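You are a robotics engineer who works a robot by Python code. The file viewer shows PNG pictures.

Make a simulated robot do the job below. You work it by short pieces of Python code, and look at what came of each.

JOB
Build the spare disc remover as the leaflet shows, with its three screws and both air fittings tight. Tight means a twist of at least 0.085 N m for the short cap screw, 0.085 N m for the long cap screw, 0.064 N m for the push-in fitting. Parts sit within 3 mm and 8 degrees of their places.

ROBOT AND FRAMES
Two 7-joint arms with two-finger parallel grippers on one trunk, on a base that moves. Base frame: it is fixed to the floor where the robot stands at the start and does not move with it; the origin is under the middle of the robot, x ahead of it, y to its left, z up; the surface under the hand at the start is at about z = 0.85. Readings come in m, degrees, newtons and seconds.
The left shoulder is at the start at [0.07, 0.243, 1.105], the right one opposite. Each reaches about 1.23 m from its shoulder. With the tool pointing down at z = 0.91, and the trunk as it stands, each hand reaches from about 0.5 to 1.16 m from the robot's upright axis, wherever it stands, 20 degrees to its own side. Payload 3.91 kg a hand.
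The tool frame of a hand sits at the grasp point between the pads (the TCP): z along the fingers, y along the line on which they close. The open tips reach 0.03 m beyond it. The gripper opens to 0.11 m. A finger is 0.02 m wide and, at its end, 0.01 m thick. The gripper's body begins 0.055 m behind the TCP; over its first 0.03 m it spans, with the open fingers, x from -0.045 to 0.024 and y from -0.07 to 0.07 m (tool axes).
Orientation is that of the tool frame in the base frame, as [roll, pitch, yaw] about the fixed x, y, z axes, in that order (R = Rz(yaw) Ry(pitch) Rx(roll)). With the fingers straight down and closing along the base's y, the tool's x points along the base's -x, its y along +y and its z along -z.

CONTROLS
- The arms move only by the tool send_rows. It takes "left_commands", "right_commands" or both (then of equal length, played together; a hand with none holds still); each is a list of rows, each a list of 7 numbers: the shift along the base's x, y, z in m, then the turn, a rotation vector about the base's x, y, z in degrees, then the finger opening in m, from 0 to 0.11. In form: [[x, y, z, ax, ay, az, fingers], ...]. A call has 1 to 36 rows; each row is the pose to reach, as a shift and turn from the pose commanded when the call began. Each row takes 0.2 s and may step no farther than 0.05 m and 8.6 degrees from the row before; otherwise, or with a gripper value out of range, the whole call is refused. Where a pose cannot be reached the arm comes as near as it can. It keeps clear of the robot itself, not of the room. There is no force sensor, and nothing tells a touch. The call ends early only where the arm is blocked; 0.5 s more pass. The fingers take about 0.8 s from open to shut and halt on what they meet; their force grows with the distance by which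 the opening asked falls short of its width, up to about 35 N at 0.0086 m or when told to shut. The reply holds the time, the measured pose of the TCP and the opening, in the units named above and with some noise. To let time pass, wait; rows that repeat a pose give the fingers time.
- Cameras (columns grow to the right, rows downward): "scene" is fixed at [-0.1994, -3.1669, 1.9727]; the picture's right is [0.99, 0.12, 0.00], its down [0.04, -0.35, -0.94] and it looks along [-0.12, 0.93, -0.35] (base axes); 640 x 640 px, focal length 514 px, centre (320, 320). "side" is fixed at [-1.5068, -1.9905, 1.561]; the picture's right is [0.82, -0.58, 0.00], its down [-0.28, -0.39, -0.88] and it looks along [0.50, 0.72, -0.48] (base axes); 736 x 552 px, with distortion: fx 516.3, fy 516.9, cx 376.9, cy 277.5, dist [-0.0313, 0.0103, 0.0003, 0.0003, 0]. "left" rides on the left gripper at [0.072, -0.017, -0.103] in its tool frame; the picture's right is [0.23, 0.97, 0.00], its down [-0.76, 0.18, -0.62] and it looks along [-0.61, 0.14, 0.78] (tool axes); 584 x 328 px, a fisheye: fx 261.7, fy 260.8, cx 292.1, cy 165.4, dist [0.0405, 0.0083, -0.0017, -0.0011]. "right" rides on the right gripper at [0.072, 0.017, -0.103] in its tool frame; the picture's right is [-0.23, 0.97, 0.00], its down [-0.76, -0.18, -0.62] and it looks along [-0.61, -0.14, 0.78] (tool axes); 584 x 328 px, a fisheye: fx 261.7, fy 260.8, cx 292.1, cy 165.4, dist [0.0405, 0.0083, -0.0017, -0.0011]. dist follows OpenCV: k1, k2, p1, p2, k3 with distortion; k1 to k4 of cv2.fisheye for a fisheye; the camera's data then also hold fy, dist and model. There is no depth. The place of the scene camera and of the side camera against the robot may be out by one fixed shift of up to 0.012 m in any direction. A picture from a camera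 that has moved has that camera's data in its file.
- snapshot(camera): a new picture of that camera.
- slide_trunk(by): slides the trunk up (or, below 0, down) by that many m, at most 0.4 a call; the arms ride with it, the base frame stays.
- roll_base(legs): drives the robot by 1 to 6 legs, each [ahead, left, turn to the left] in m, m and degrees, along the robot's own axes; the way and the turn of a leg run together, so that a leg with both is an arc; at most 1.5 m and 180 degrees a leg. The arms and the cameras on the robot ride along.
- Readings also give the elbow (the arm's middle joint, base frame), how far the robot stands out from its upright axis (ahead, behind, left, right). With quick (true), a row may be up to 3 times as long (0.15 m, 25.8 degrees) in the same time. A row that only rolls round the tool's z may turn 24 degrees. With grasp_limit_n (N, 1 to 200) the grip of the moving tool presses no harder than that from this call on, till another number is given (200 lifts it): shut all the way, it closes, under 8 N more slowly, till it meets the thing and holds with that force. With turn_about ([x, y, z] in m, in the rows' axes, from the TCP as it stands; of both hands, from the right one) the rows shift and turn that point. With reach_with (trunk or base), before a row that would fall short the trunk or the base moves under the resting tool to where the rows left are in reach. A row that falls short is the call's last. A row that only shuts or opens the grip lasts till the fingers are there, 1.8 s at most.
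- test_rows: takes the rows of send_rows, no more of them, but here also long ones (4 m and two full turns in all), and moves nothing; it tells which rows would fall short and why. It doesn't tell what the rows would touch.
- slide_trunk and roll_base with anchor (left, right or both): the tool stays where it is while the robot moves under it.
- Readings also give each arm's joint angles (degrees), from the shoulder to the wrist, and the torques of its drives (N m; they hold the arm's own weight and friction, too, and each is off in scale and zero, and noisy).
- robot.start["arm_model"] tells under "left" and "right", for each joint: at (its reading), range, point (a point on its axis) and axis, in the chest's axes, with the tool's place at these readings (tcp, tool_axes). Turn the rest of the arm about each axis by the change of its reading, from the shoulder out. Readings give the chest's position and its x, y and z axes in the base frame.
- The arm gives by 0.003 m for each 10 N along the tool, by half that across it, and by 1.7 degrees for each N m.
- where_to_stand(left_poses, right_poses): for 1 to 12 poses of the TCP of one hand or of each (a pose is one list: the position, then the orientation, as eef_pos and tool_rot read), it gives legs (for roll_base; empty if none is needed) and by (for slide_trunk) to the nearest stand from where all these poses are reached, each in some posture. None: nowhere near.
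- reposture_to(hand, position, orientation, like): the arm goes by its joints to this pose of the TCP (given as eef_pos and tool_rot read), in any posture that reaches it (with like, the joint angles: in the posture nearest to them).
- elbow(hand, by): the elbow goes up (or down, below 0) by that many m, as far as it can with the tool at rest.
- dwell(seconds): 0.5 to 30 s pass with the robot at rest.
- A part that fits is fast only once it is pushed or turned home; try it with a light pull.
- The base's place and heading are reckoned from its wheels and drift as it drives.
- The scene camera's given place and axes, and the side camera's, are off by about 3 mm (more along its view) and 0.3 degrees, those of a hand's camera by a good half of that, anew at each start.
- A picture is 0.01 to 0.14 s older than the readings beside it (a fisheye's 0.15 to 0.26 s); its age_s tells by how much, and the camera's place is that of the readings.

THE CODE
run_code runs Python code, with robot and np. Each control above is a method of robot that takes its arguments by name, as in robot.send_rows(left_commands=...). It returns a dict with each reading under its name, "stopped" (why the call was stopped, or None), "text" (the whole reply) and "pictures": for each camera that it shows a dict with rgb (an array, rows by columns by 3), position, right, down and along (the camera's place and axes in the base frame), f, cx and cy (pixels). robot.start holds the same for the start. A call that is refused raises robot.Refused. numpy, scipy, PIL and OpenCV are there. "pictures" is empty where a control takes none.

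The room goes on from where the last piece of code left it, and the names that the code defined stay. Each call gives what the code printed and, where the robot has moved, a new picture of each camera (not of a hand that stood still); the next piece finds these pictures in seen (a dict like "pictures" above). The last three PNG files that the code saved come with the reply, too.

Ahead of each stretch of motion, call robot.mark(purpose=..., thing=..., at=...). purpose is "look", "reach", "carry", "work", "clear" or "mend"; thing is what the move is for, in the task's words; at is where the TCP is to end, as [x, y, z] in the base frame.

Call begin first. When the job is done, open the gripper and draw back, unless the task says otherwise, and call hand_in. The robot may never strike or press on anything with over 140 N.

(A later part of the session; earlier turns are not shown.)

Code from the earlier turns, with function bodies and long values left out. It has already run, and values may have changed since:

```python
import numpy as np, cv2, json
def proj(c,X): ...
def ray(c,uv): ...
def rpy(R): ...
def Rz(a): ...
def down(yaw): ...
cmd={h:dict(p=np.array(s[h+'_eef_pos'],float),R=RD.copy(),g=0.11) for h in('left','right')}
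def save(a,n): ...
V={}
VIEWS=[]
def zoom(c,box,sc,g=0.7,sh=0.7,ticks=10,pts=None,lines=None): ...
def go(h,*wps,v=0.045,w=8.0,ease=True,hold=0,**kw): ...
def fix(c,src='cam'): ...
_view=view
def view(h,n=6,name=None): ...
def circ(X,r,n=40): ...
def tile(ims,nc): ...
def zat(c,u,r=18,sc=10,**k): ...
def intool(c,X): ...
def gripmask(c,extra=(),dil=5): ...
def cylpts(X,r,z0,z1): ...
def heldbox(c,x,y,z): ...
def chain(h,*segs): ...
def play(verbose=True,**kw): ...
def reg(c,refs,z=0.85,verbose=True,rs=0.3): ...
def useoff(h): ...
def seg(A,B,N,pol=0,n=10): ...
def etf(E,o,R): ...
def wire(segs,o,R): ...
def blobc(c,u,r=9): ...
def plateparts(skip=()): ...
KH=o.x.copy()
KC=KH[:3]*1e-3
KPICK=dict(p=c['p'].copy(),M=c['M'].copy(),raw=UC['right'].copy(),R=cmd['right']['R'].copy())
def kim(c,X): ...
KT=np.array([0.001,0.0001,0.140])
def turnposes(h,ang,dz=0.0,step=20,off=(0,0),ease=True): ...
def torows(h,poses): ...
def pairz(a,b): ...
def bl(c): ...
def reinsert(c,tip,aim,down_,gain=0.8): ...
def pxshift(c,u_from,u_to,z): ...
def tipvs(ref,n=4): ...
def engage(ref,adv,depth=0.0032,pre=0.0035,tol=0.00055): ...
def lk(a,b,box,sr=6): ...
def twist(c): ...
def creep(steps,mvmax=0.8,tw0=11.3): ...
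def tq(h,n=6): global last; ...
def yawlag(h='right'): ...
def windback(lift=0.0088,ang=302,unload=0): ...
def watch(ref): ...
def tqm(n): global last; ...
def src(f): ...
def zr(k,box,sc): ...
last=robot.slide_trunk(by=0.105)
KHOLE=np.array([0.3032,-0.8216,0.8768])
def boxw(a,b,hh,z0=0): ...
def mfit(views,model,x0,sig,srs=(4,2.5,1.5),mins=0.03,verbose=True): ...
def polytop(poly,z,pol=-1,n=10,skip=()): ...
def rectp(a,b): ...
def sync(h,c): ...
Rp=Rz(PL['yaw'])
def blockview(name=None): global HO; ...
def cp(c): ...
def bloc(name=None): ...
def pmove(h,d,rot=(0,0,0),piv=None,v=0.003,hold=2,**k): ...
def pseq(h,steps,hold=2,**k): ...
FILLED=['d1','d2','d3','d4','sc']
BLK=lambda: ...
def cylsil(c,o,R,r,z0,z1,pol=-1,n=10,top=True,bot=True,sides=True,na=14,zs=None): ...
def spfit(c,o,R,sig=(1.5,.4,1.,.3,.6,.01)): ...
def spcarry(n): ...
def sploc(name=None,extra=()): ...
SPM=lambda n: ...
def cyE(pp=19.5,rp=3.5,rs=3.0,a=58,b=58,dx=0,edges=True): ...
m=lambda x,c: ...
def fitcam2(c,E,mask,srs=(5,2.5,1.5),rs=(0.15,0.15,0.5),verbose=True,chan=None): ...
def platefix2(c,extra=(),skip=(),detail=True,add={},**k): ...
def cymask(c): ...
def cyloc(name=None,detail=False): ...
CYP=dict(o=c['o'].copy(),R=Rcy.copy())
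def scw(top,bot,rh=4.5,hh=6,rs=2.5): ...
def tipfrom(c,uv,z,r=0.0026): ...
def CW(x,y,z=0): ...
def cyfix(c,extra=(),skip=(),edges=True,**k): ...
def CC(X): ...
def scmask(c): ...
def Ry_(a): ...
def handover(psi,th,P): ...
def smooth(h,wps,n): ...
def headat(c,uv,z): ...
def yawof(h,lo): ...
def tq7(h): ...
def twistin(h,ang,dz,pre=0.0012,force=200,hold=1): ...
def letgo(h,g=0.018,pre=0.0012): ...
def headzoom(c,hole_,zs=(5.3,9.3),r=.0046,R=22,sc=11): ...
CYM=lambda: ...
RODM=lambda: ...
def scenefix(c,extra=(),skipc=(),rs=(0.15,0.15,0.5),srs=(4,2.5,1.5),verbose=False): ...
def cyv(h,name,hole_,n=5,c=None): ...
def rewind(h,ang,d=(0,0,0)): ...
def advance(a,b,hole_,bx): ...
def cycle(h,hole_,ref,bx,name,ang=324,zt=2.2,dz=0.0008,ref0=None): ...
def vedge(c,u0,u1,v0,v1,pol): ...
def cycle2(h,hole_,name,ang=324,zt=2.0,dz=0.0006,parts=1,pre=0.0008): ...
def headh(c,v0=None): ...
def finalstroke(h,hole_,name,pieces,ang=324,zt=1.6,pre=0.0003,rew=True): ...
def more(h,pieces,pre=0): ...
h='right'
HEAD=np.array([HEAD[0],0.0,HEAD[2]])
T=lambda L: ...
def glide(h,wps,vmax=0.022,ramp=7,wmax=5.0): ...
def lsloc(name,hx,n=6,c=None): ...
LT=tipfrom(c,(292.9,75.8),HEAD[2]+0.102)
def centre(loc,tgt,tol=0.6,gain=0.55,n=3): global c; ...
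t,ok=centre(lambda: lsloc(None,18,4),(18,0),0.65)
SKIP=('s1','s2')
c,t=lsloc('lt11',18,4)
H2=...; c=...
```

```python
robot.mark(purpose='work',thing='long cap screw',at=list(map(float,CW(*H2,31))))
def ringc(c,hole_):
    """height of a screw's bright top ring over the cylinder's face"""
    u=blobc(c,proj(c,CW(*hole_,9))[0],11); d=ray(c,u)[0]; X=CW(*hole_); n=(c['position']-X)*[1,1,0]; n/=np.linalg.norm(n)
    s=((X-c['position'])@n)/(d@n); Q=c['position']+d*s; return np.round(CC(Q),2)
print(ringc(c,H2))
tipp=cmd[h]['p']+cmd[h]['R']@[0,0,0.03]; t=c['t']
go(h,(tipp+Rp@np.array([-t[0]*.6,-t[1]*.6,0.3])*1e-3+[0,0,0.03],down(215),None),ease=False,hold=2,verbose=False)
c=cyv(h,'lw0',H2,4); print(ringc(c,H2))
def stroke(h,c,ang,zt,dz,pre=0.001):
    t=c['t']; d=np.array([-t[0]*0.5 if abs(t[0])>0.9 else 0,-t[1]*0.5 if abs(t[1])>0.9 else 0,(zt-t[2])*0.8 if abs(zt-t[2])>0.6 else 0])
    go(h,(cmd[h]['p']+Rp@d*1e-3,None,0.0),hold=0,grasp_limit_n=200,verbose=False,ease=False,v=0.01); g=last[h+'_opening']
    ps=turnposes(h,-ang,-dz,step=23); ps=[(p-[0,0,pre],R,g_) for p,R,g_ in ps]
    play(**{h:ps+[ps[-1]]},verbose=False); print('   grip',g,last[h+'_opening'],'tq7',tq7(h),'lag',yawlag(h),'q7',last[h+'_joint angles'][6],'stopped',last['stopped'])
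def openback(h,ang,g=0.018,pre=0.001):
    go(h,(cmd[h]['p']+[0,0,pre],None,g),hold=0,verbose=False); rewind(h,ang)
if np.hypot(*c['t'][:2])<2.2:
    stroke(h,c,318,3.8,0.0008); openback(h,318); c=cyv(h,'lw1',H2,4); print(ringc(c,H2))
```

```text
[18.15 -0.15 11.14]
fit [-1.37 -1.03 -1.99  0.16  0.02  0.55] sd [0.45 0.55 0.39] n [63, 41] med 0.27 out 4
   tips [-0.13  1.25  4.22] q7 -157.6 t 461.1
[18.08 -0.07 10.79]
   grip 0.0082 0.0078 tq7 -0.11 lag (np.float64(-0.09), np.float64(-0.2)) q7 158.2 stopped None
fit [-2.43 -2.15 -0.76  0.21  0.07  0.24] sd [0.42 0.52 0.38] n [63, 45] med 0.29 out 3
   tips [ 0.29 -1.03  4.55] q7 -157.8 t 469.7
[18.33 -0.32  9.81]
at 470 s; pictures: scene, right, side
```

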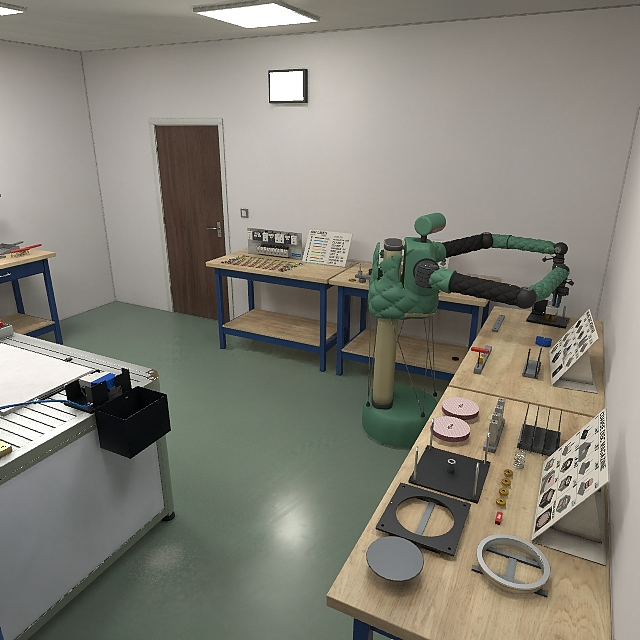

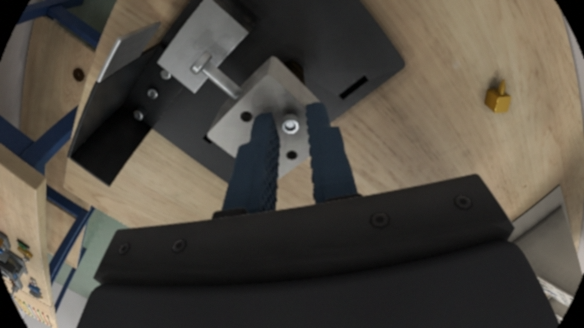

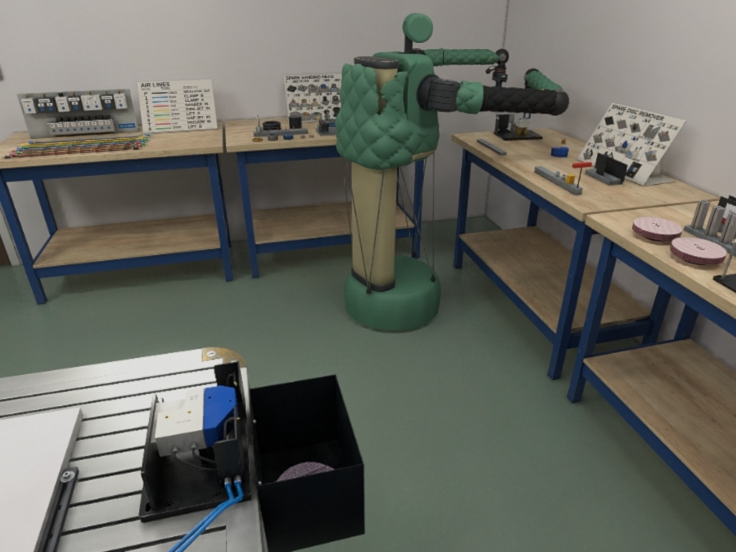

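```python
for i,zt in enumerate((3.2,2.6,2.0)):
    stroke(h,c,318,zt,0.0008); openback(h,318); c=cyv(h,'lw%d'%(i+2),H2,4); print(ringc(c,H2))
save(tile([headzoom(V[k],H2,(0,6.3),.0048) for k in('lw0','lw2','lw4')],3),'a.png')
```

```text
grip 0.0086 0.0085 tq7 -0.36 lag (np.float64(0.36), np.float64(0.3)) q7 157.6 stopped None
fit [-2.64 -0.31 -0.65  0.2   0.05  0.57] sd [0.42 0.52 0.35] n [63, 43] med 0.21 out 9
   tips [ 0.63 -0.16  1.68] q7 -157.8 t 478.2
[18.14 -0.13  8.7 ]
   grip 0.0089 0.0089 tq7 -0.2 lag (np.float64(-0.36), np.float64(-0.4)) q7 158.5 stopped None
fit [-2.76 -0.97  0.48  0.24  0.06  0.47] sd [0.43 0.53 0.36] n [63, 42] med 0.21 out 15
   tips [0.57 0.66 2.01] q7 -158.1 t 486.8
[18.18 -0.16  7.7 ]
   grip 0.0088 0.0087 tq7 -0.2 lag (np.float64(0.03), np.float64(0.0)) q7 158.5 stopped None
fit [-2.8  -0.95 -1.58  0.24  0.09  0.48] sd [0.42 0.52 0.36] n [63, 44] med 0.27 out 13
   tips [-0.27 -1.37 -0.21] q7 -157.7 t 495.3
[18.02 -0.02  7.21]
at 495 s; pictures: scene, right, side, a.png
```

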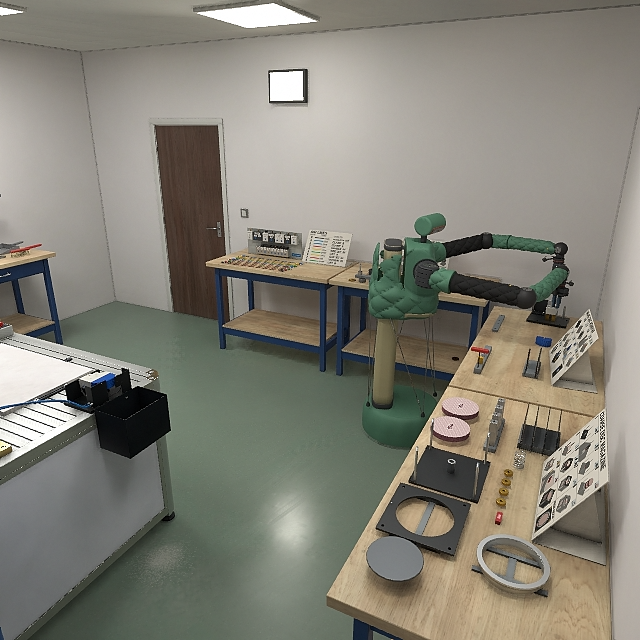

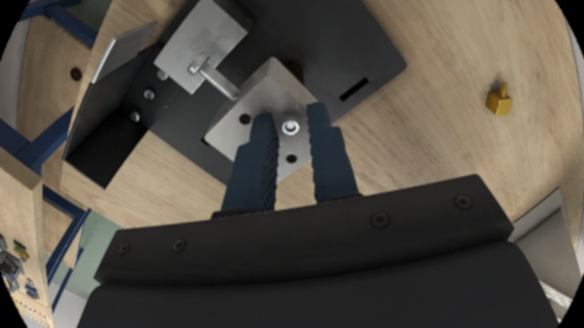

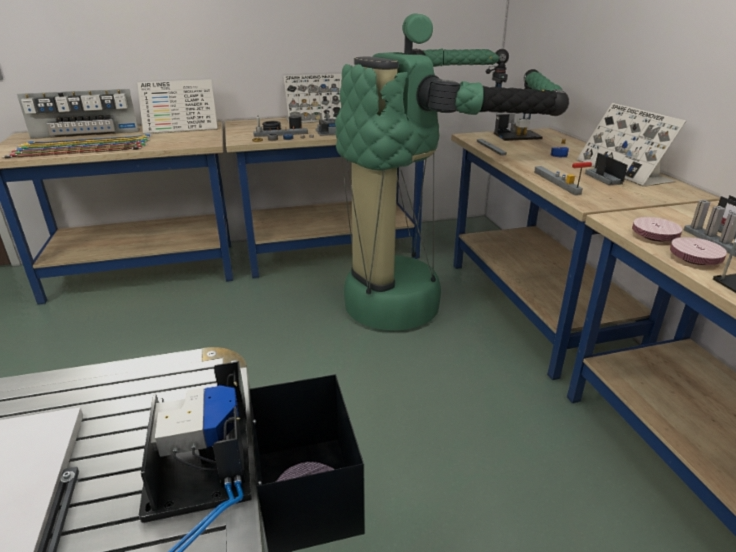

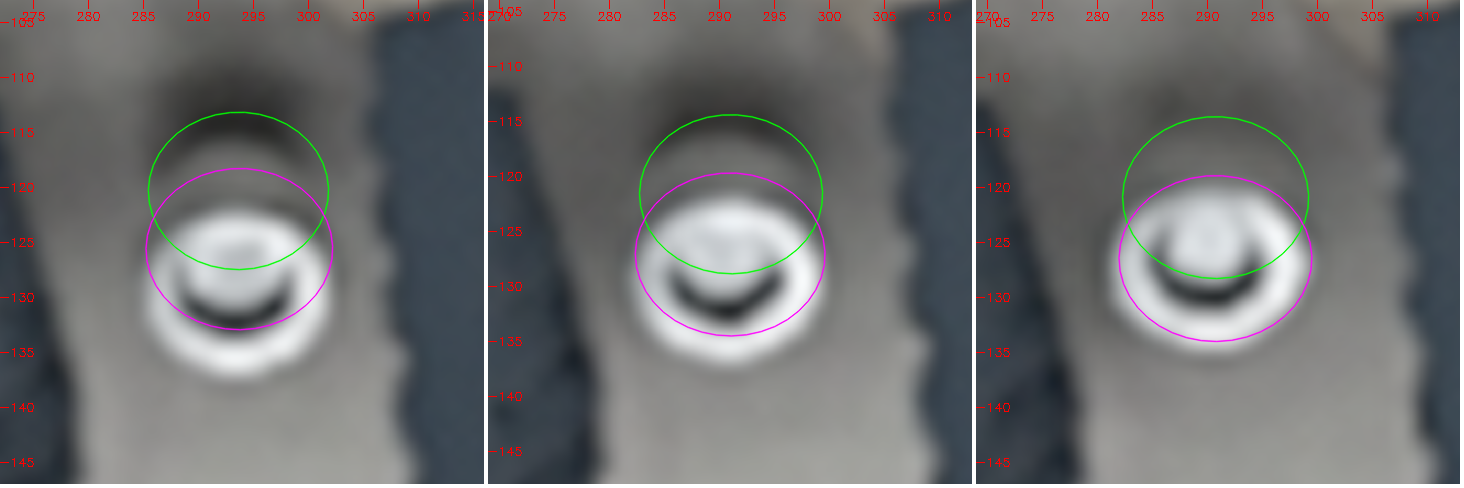

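```python
useoff(h); p=cmd[h]['p'].copy(); Rk=KPICK['R']; hov=KC+[0,0,0.052]
robot.mark(purpose='reach',thing='hex key',at=list(map(float,KC+[0,0,0.012])))
ps=chain(h,([(p+[0,0,0.02],None,None)],dict(v=0.02,ease=False)),([(p+[-0.03,-0.04,0.05],down(208),0.025),((0.60,-0.40,1.05),down(135),0.08),(hov+[0.03,0.045,0.02],Rk,0.106),(hov,None,None)],dict(v=0.045)))
r=robot.test_rows(right_commands=torows(h,ps)); print(r['text'][:300],len(ps))
if 'every row' in r['text']:
    play(right=ps+[ps[-1]]*2)
    c=view('right',6,'kc1'); reg(c,[V['k1'],V['k3'],V['k2']],0.85)
    hx=Rz(KH[3])@np.array([1,0,0]); hx=Rk[:,1]
    save(zoom(c,(205,30,385,150),6,lines=[np.linspace(KC-hx*0.0416,KC+hx*0.0416,10),np.linspace(KC,KHOLE,5)]),'a.png')
```

```text
every row is in reach 25
right pos [ 0.3046 -0.8221  1.0229] err mm [ 1.2 -1.  -0.9] rot err [-0.1  0.3 -0. ] open 0.1058 q [82.8, 123.1, -81.0, 115.1, 94.6, -90.9, -77.5] t 501.4
cam-tool [ 0.3055 -0.8225  1.0237] vs reading mm [ 0.9 -0.4  0.8] vs cmd [ 2.1 -1.3 -0. ] rot [ 0.01  0.23 -0.  ]
reg [-1.61  0.38 -1.   -0.06 -0.02  0.14] sd [0.02 0.04 0.03] n 535 rms 0.61 tool [ 0.3037 -0.8221  1.0227] true-raw [ 360.8 -659.3 1058.7]
at 501 s; pictures: scene, right, side, a.png
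```

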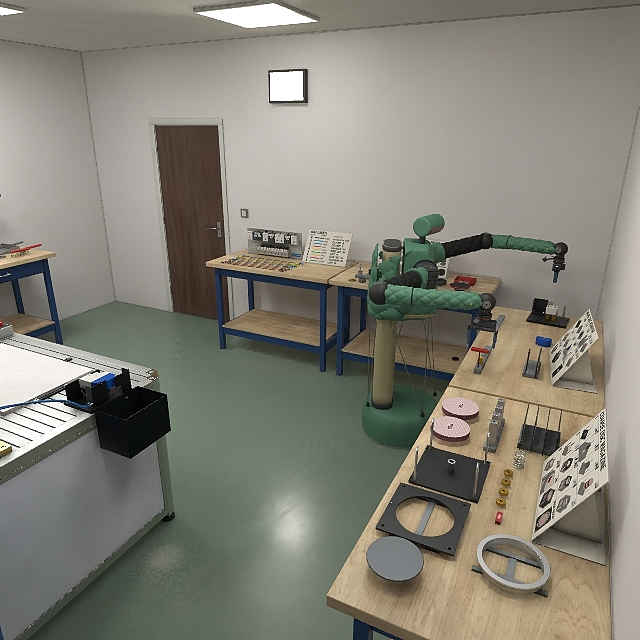

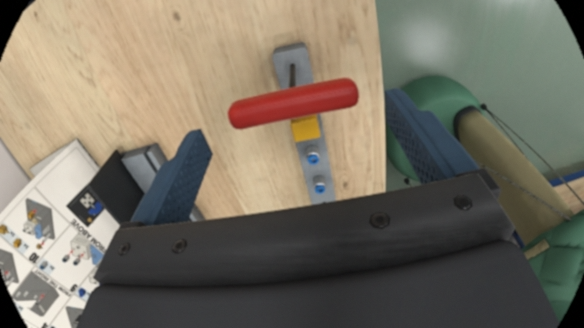

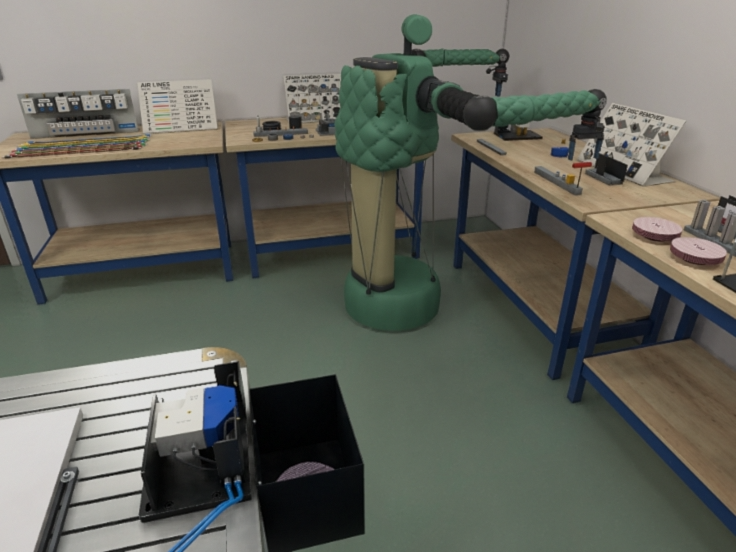

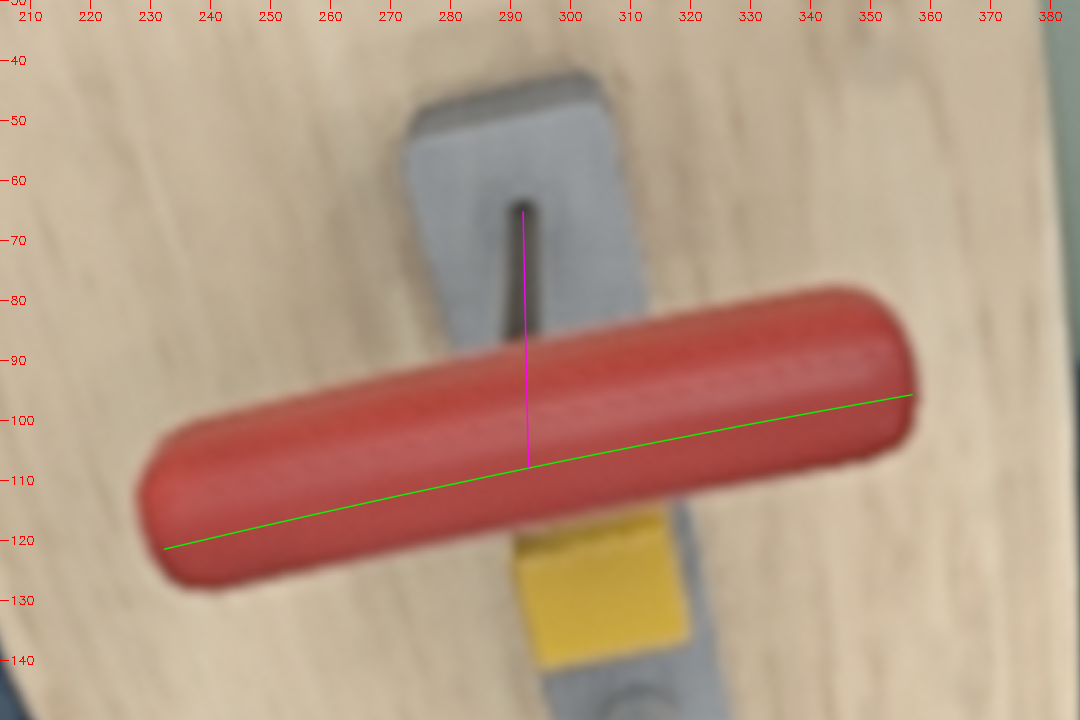

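```python
RED=(2.0,-2.0,0)
def handleE(c,o,R,L=83.2,r=9.13,rc=7.0):
    """handle along R's y, shaft along R's z"""
    q=(c['position']-o)@R*1e3; a=np.arctan2(q[2],q[0]); b=np.arccos(r/np.hypot(q[0],q[2])); E=[]
    for s_ in(-1,1):
        N=np.array([np.cos(a+s_*b),0,np.sin(a+s_*b)]); E.append(seg(N*r+[0,-L/2+rc,0],N*r+[0,L/2-rc,0],N,-1,16))
    for s_ in(-1,1):
        for ph in np.radians(np.linspace(-60,60,7)):
            # outline of the rounded end: support point in a direction square to the line of sight
            e=np.array([0,s_*L/2,0]); v=(e-q)/np.linalg.norm(e-q); w1=np.array([0,s_,0])-v*(v[1]*s_); w1/=np.linalg.norm(w1); w2=np.cross(v,w1); N=w1*np.cos(ph)+w2*np.sin(ph)
            rad=N*[1,0,1]; P=np.array([0,s_*(L/2-rc),0])+rad/max(np.linalg.norm(rad),1e-6)*(r-rc)+N*rc
            E.append(np.r_[P*1e-3,N,-1,np.cross(N,v)][None])
    return etf(np.vstack(E),o,R)
def keypose(x):
    top=np.array([x[0],x[1],x[3]])*1e-3; z=(KHOLE-[0,0,0.010])-top; z/=np.linalg.norm(z); y=down(x[2])[:,1]; y=y-z*(y@z); y/=np.linalg.norm(y); return top,np.stack([np.cross(y,z),y,z],1)
m=lambda x,c: handleE(c,*keypose(x))
xk0=mfit([(V['k1'],None,RED),(V['k2'],None,RED)],m,[303.4,-821.1,69.9,971.8],[3,3,3,.3],srs=(5,3,1.5))
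xk=mfit([(c,None,RED)],m,[302,-824.6,72,xk0[3]],[4,4,4,.3],srs=(6,3,1.5))
ko,kR=keypose(xk); print(ko,rpy(kR),np.degrees(np.arccos(-kR[2,2])))
save(zoom(c,(205,30,385,150),6,pts=m(xk,c)[:,:3],lines=[np.linspace(ko,ko+kR[:,2]*0.095,5)]),'a.png')
```

```text
mfit [ 303.43 -821.48   69.98  972.28] 
  sd [0.08 0.09 0.11 0.16] n [46, 28] med 0.22 out 3
mfit [ 302.08 -825.1    69.74  972.49] 
  sd [0.1  0.11 0.15 0.22] n [46] med 0.31 out 2
[ 0.3021 -0.8251  0.9725] [ 179.9137    1.9886 -110.2607] 1.990462300188911
at 501 s; pictures: a.png
```

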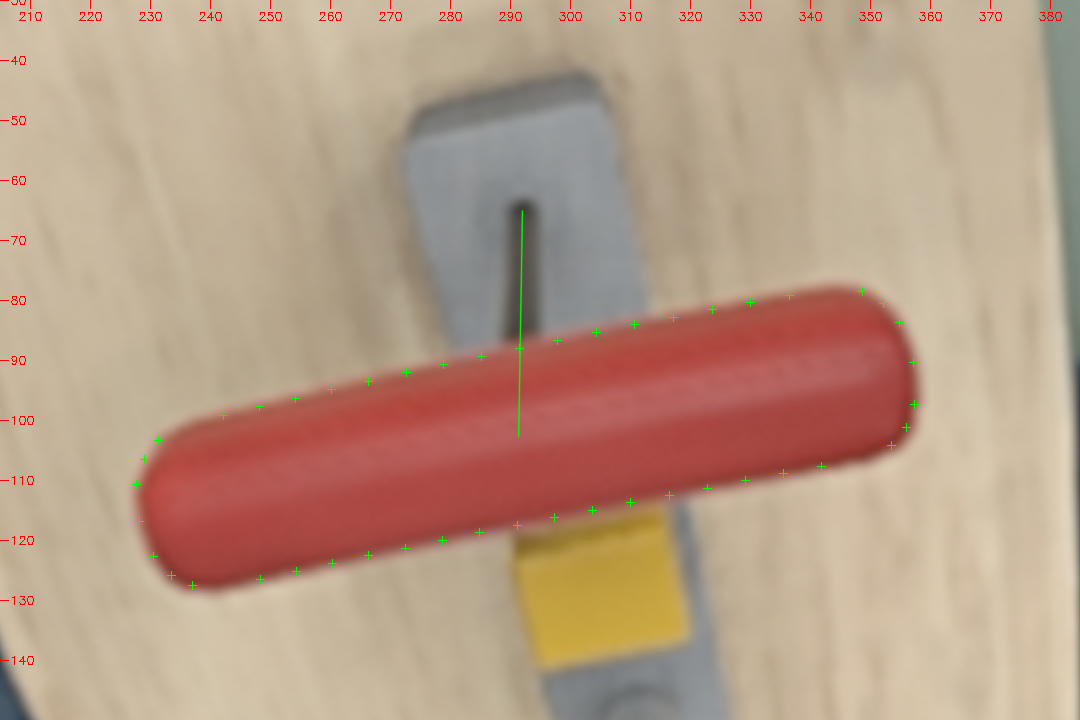

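```python
sync(h,c); g=ko-kR[:,2]*0.011
ps=smooth(h,[(g-kR[:,2]*0.024,kR,0.102),(g,None,0.098)],7); play(right=ps+[ps[-1]]*2)
c=view('right',4,'kc2'); reg(c,[V['kc1'],V['k3'],V['k2']],0.85); e=intool(c,ko); print('handle in tool',e*1e3,'shaft',kR[:,2]@c['M'])
if abs(e[0])>0.0008 or abs(e[1])>0.0012:
    go(h,(cmd[h]['p']+c['M']@(e*[0.6,0.6,0]),None,0.094),ease=False,hold=1,verbose=False)
go(h,(None,None,0.06),hold=1,grasp_limit_n=200)
c=view('right',6,'kc3'); reg(c,[V['kc1'],V['k3'],V['kc2']],0.85)
xk2=mfit([(c,gripmask(c,dil=1),RED)],m,xk,[2,2,2,.3],srs=(4,3,1.5)); ko2,kR2=keypose(xk2)
KL=KT[2]*1e3-23.4
print('handle',intool(c,ko2)*1e3,'tip',intool(c,ko2+kR2[:,2]*KL*1e-3)*1e3,KL)
```

```text
right pos [ 0.3021 -0.8246  0.9836] err mm [0.1 0.9 0.1] rot err [-0.1  0.3  0.4] open 0.0982 q [82.5, 123.3, -84.8, 114.4, 95.0, -86.9, -78.9] t 503.3
cam-tool [ 0.3032 -0.8249  0.9832] vs reading mm [ 1.1 -0.3 -0.4] vs cmd [ 1.2  0.6 -0.2] rot [-0.09  0.25  0.21]
reg [-1.49  1.5   0.58 -0.02 -0.05  0.15] sd [0.02 0.04 0.03] n 449 rms 0.62 tool [ 0.3016 -0.8233  0.9838] true-raw [ 360.5 -657.1 1059.1]
handle in tool [ 1.8788 -1.0998 11.2966] shaft [-0.003  -0.0028  1.    ]
right pos [ 0.3021 -0.827   0.9843] err mm [-0.1 -0.3  0.9] rot err [ 0.1 -0.   0.3] open 0.0841 q [82.6, 123.4, -84.8, 114.1, 95.3, -86.8, -79.3] t 504.6
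cam-tool [ 0.3022 -0.8275  0.9852] vs reading mm [ 0.1 -0.5  0.9] vs cmd [ 0.  -0.8  1.8] rot [ 0.11 -0.08  0.23]
reg [-0.51  2.34 -1.03 -0.01  0.1   0.13] sd [0.02 0.04 0.03] n 465 rms 0.66 tool [ 0.3014 -0.8251  0.9841] true-raw [ 360.  -657.6 1059.4]
mfit [ 301.23 -825.47   69.7   972.6 ] 
  sd [0.24 0.22 0.17 0.3 ] n [23] med 0.25 out 6
handle [ 0.8146  0.0131 11.4741] tip [  0.2901  -0.8559 128.0697] 116.6
at 505 s; pictures: scene, right, side
```

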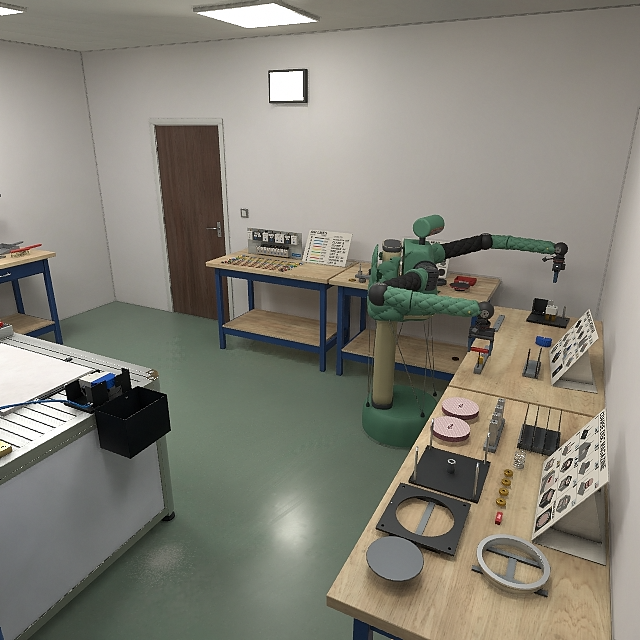

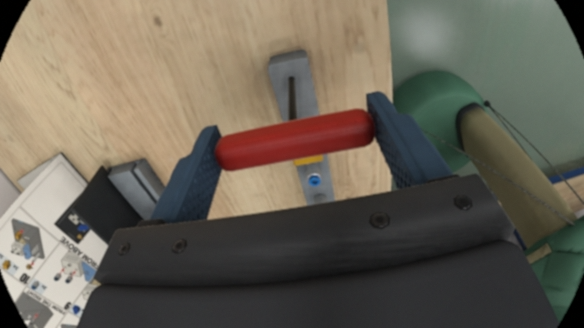

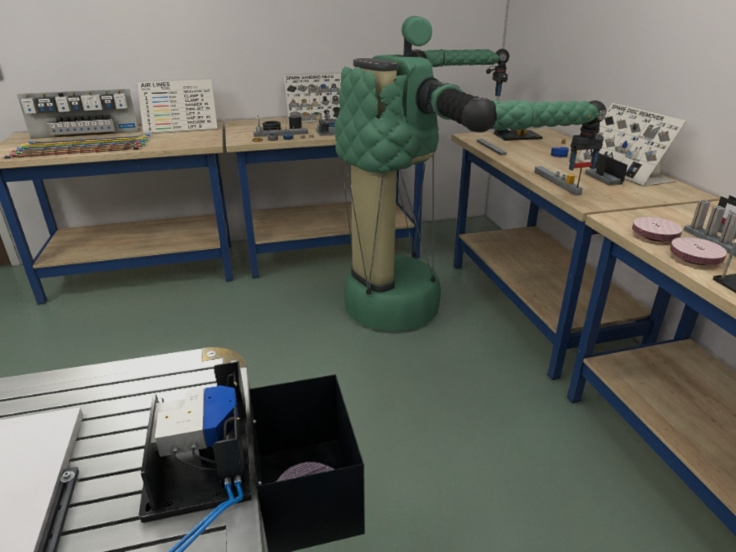

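```python
KH0=intool(c,ko2); KT=np.array([0.0005,-0.0003,0.1281]); KREF0=c
useoff(h); p=cmd[h]['p'].copy(); R0=cmd[h]['R']; Ry=down(215); tp=CW(18.8,0.5,6.5+9)-Ry@KT
robot.mark(purpose='carry',thing='hex key',at=list(map(float,tp-[0,0,0.012])))
psA=smooth(h,[(p-R0[:,2]*0.034,None,None)],7); play(right=psA,verbose=False); p=cmd[h]['p'].copy()
ps=glide(h,[(p+[0.02,0.01,0.05],down(72),None),((0.45,-0.62,1.09),down(105),None),(tp+Rp@[-0.004,-0.05,0.012],Ry,None),(tp+[0,0,0.008],None,None),(tp,None,None)],0.03,6,wmax=7)
r=robot.test_rows(right_commands=torows(h,ps[::2])); print(r['text'][:300],len(ps),last['chest position'])
if 'every row' in r['text']:
    play(right=ps+[ps[-1]])
    EXM=[cylpts(CW(x_,0),.0058,CYP['o'][2],CYP['o'][2]+0.007) for x_ in(-18,18)]
    def keymask(c): return [heldbox(c,(-.01,.012),(-.043,.043),(KH0[2]-.011,KH0[2]+.013)),heldbox(c,(-.003,.004),(-.0035,.0035),(.02,KT[2]+.002))]
    c=fix(_view(h,8,'kc4')); scenefix(c,keymask(c)+EXM,SKIP,verbose=True); print('handle shift px',lk(KREF0,c,(240,118,345,165))); print('tip',CC(c['p']+c['M']@KT))
    save(tile([zoom(c,(272,50,312,95),18,lines=[circ(c['p']+c['M']@KT,.0022),circ(CW(18,0,6.5),.0047)]),zoom(c,(272,50,312,95),18)],2),'a.png')
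```

```text
every row is in reach 40 [0.0068, -0.0043, 1.1611]
right pos [ 0.8818 -0.0549  1.0923] err mm [ 0.9  0.1 -0.9] rot err [-0.2 -0.  -0.3] open 0.0841 q [92.7, 26.0, -79.9, 83.2, 90.4, -101.2, -157.3] t 515.8
fit [-1.56 -0.58 -1.87  0.19  0.06  0.3 ] sd [0.64 0.73 0.85] n [70, 56] med 0.28 out 5
handle shift px (array([0.0279, 0.6145]), np.float32(0.56359786))
tip [17.5627  1.2453 13.3072]
at 516 s; pictures: scene, right, side, a.png
```

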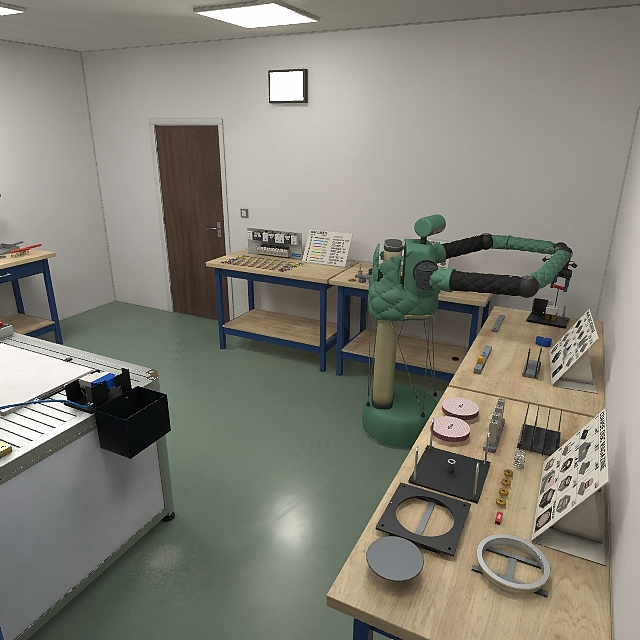

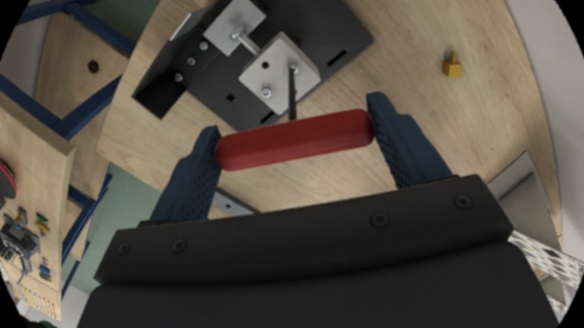

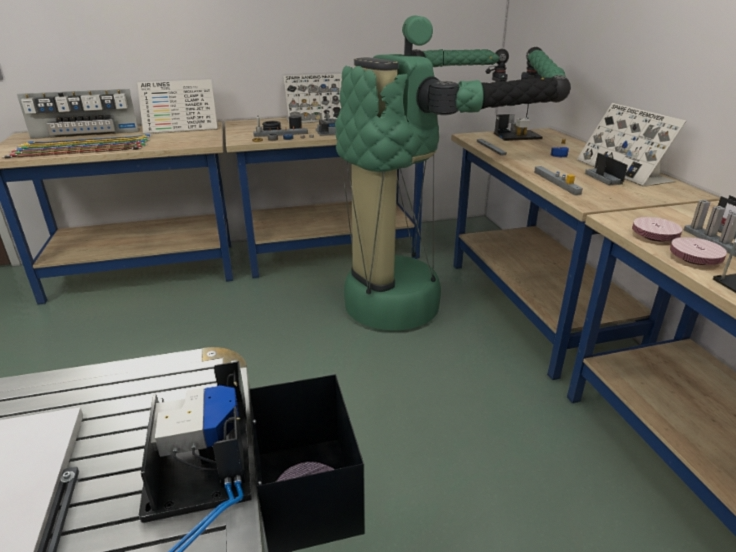

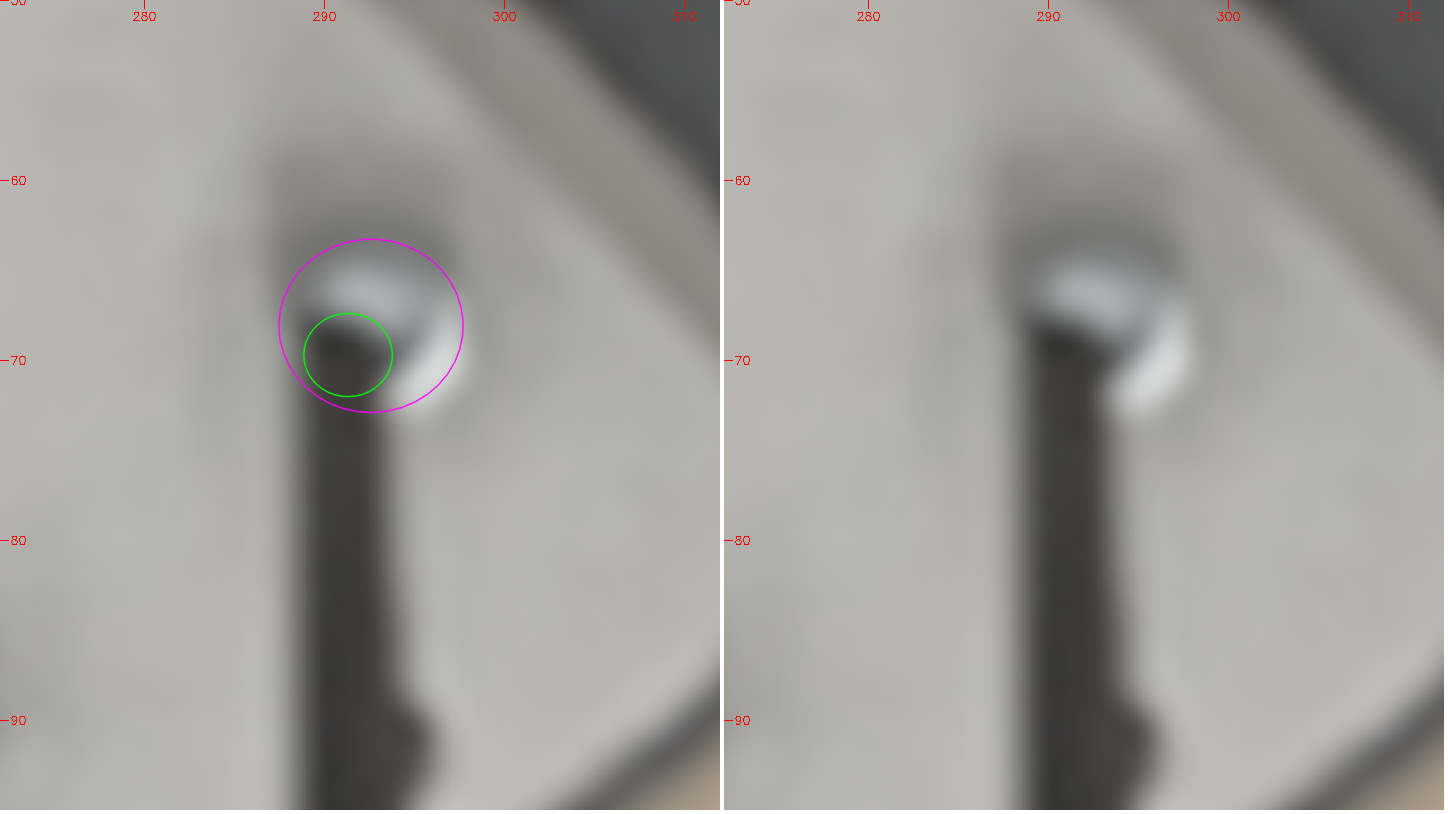

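```python
KT=tipfrom(c,(290.9,67.9),0.1281,0.0022); print(KT*1e3); KREF=c
def keyloc(name=None,n=4):
    c=fix(_view(h,n,name)); scenefix(c,keymask(c)+EXM,SKIP); t=CC(c['p']+c['M']@KT); print('key tip',np.round(t,2),'handle px',np.round(lk(KREF,c,(250,122,335,160))[0],2),'tq',last[h+'_joint torques'][0],tq7(h),'yaw',round(yawof(h,-120))); return c,t
t=CC(c['p']+c['M']@KT); S2=np.array([18.1,-0.1])
pseq(h,[(((S2[0]-t[0])*.6,(S2[1]-t[1])*.6,8.3-t[2]),2.6)],verbose=False)
t,ok=centre(keyloc,S2,0.6,0.5,2)
if ok:
    pseq(h,[((0,0,3.3-t[2]),1.7),((0,0,0.3-t[2]),3)],verbose=False); c,t=keyloc('kc5')
save(tile([zoom(c,(272,50,312,95),18,lines=[circ(c['p']+c['M']@KT,.0022),circ(CW(18,0,6.5),.0047)]),zoom(c,(272,50,312,95),18)],2),'a.png')
```

```text
[  0.1107  -0.778  128.1   ]
key tip [18.46 -1.05  8.35] handle px [-2.74  0.63] tq 58.11 0.02 yaw 215
key tip [17.7  -1.89  8.22] handle px [-2.69  0.46] tq 58.29 0.0 yaw 215
key tip [17.61 -0.9   8.65] handle px [-2.19  0.45] tq 58.84 -0.14 yaw 215
at 519 s; pictures: scene, right, side, a.png
```

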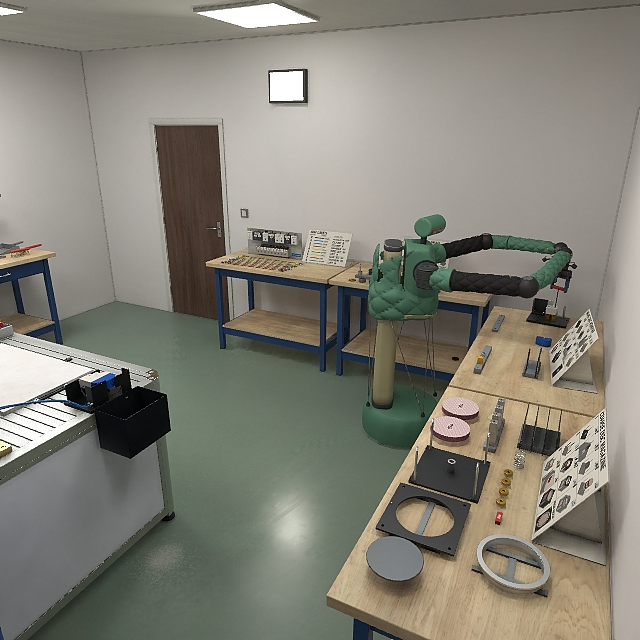

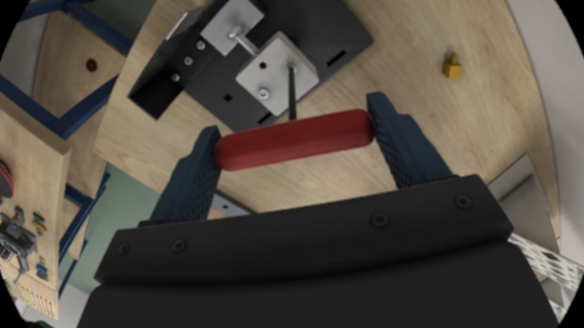

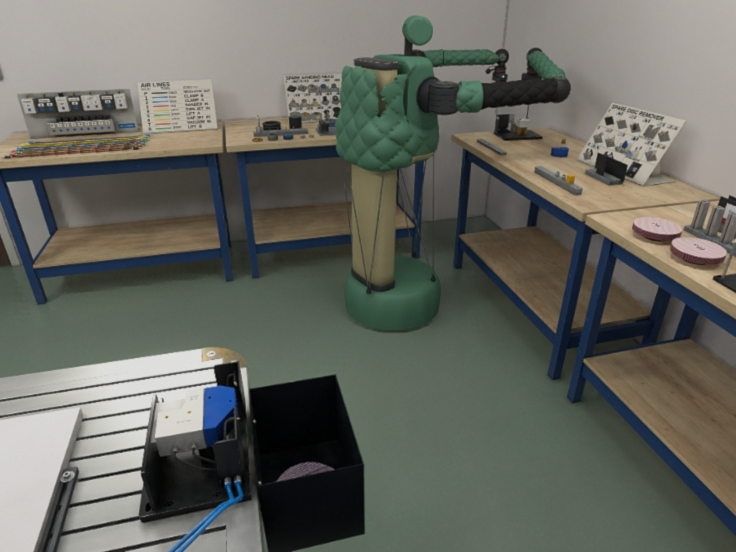

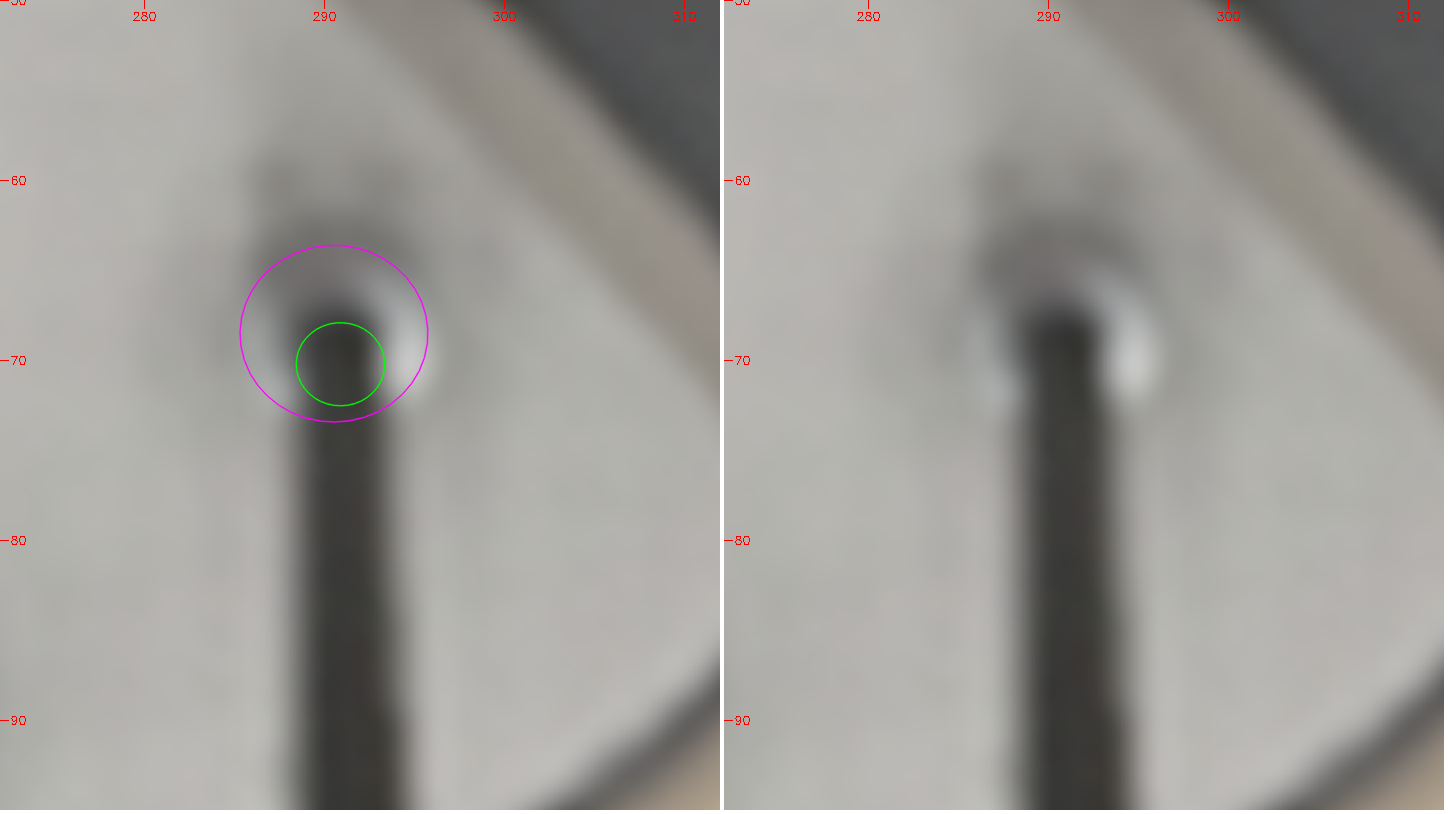

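```python
pseq(h,[((0.2,0.35,-1.2),1.2),((0.2,0.35,3.3-t[2]),1.5),((0.2,0.35,0.3-t[2]),3)],verbose=False); c,t=keyloc('kc5')
save(tile([zoom(c,(272,50,312,95),18,lines=[circ(c['p']+c['M']@KT,.0022),circ(CW(18,0,6.5),.0047)]),zoom(c,(272,50,312,95),18)],2),'a.png')
```

```text
key tip [17.69 -0.34  7.08] handle px [-2.19  0.62] tq 45.21 -0.07 yaw 215
at 521 s; pictures: scene, side, a.png
```

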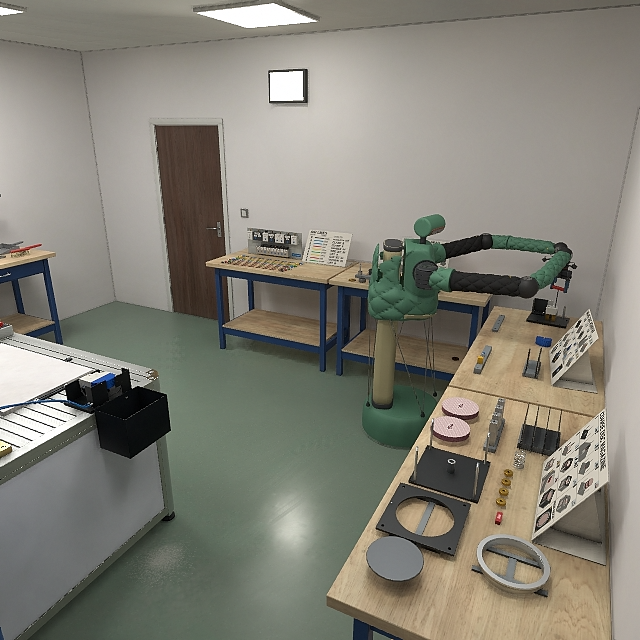

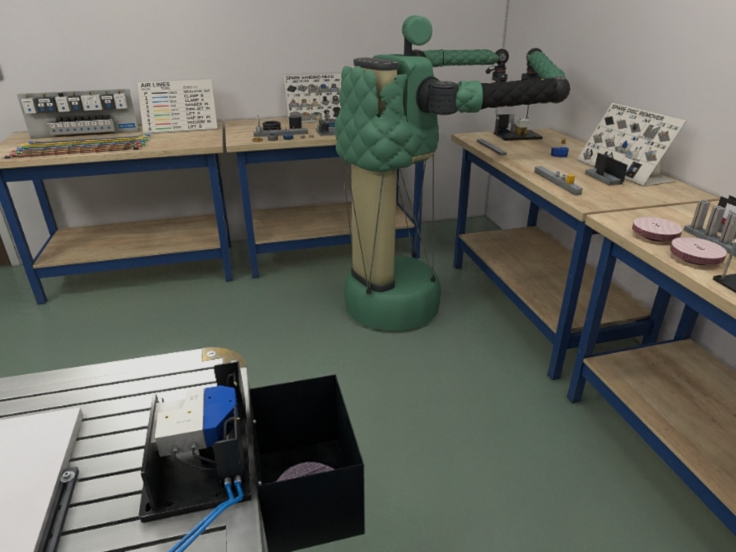

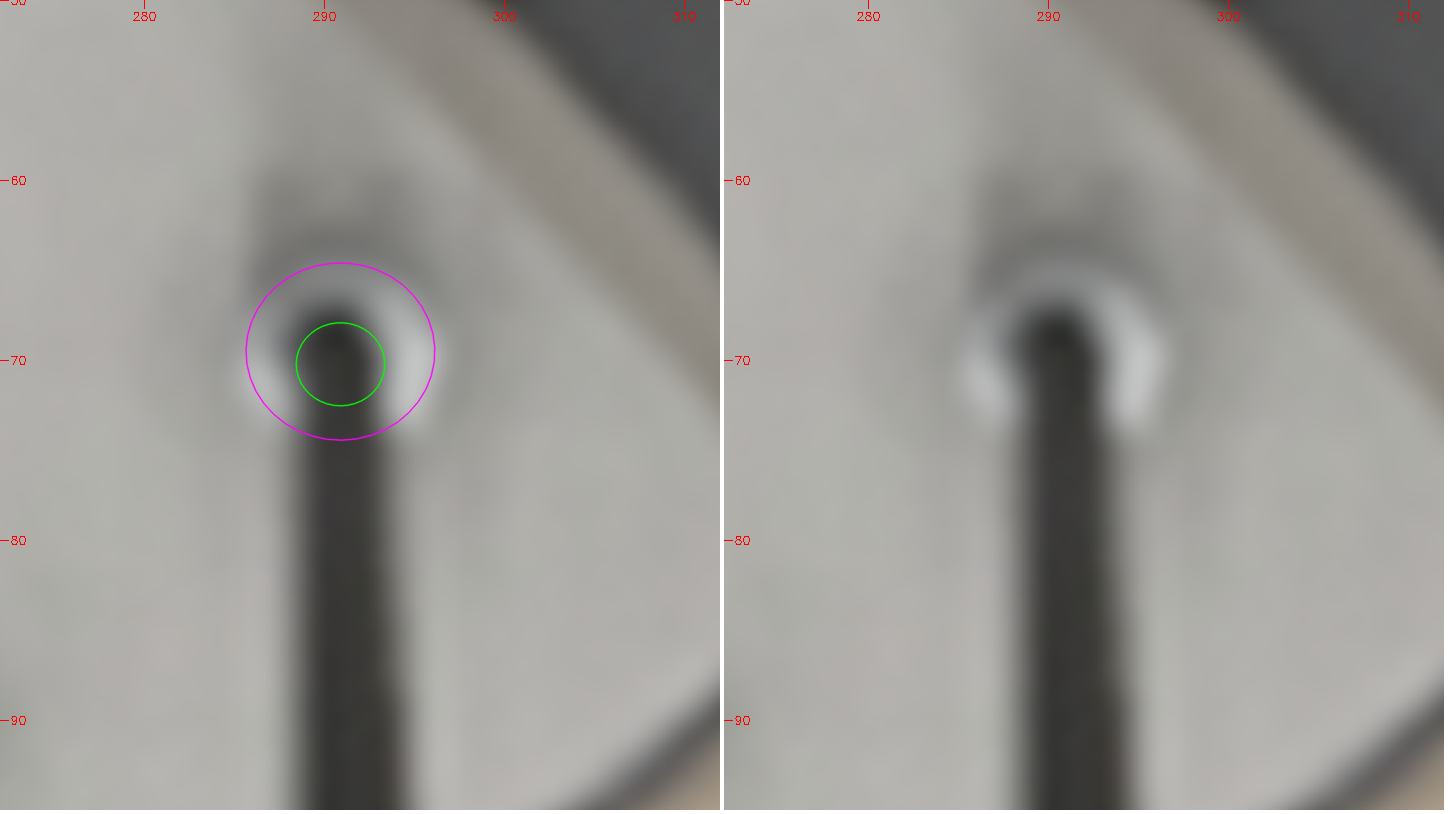

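```python
def kturn(ang,dz=0.0,step=23,hold=2):
    ps=turnposes(h,-ang,dz,step=step,off=KT[:2],ease=False); play(right=ps+[ps[-1]]*hold,verbose=False)
def dropin(zin=5.0,n=3):
    for i in range(n):
        kturn(22,0.0015 if i==0 else 0,step=8); c,t=keyloc()
        if t[2]<zin: return c,t,True
    return c,t,False
c,t,ok=dropin(); print(ok)
```

```text
key tip [17.1  -0.65  5.11] handle px [ 8.91 -1.95] tq 47.84 -0.24 yaw 193
key tip [17.25 -0.28  6.18] handle px [ 5.41 -1.07] tq 47.46 -0.13 yaw 171
key tip [17.25 -0.11  6.35] handle px [ 7.89 -1.41] tq 48.57 0.09 yaw 149
False
at 524 s; pictures: scene, right, side
```

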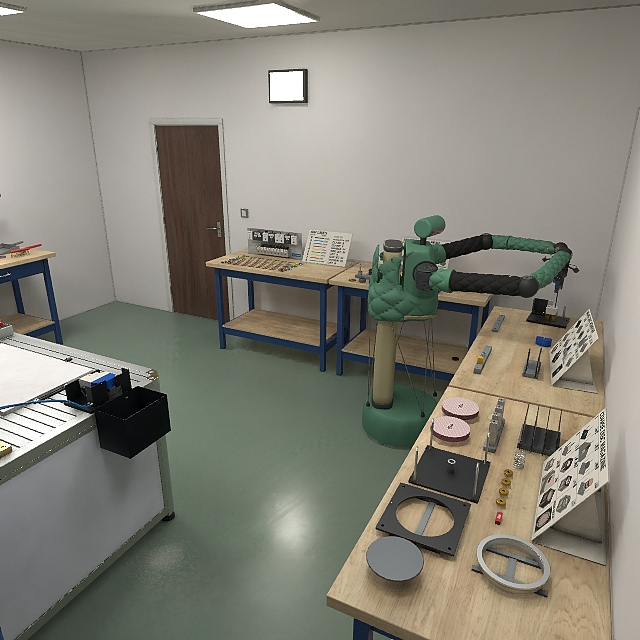

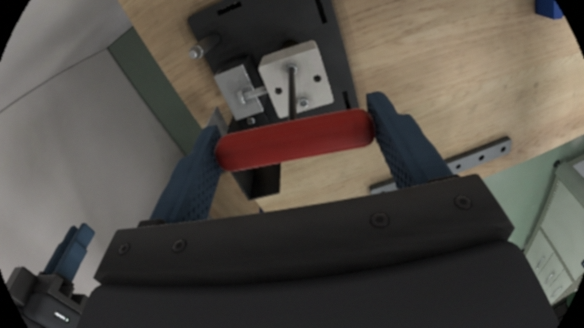

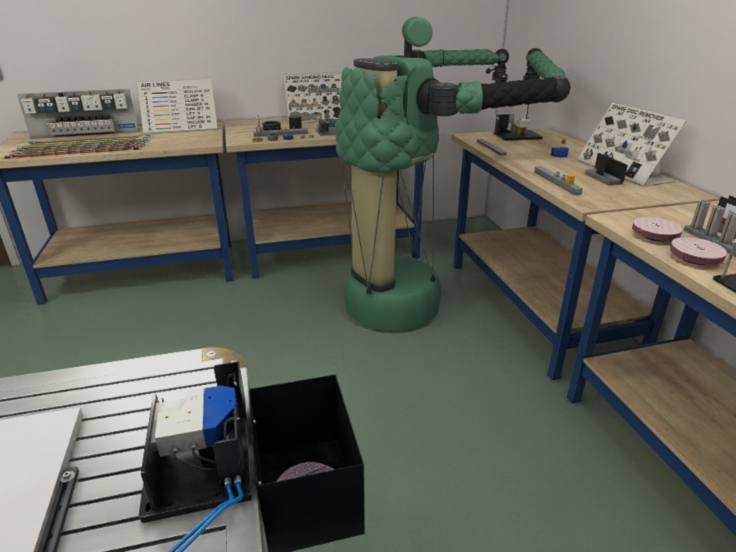

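```python
c,t=keyloc('kc6',10); cl=view('left',10,'kc6L')
ims=[]
for d in VIEWS[-5:-1]:
    ims.append(zoom(d,(279,56,303,84),16,g=0.6,lines=[circ(d['p']+d['M']@KT,.0022),circ(CW(18,0,6.8),.0047)]))
for d in VIEWS[-5:-1]:
    ims.append(zoom(d,(279,56,303,84),16,g=0.6))
save(tile(ims,4),'a.png'); save(tile([zat(V['Lpark2'],CW(0,0,5),24,16),zat(cl,CW(0,0,5),24,16)],2),'b.png')
```

```text
key tip [17.25 -0.1   6.32] handle px [ 7.89 -1.41] tq 48.57 0.09 yaw 149
cam-tool [0.9532 0.2446 1.0592] vs reading mm [-0.5 -0.6  2. ] vs cmd [-1.9  2.1  5.2] rot [-0.11  0.07  0.12]
at 524 s; pictures: a.png, b.png
```

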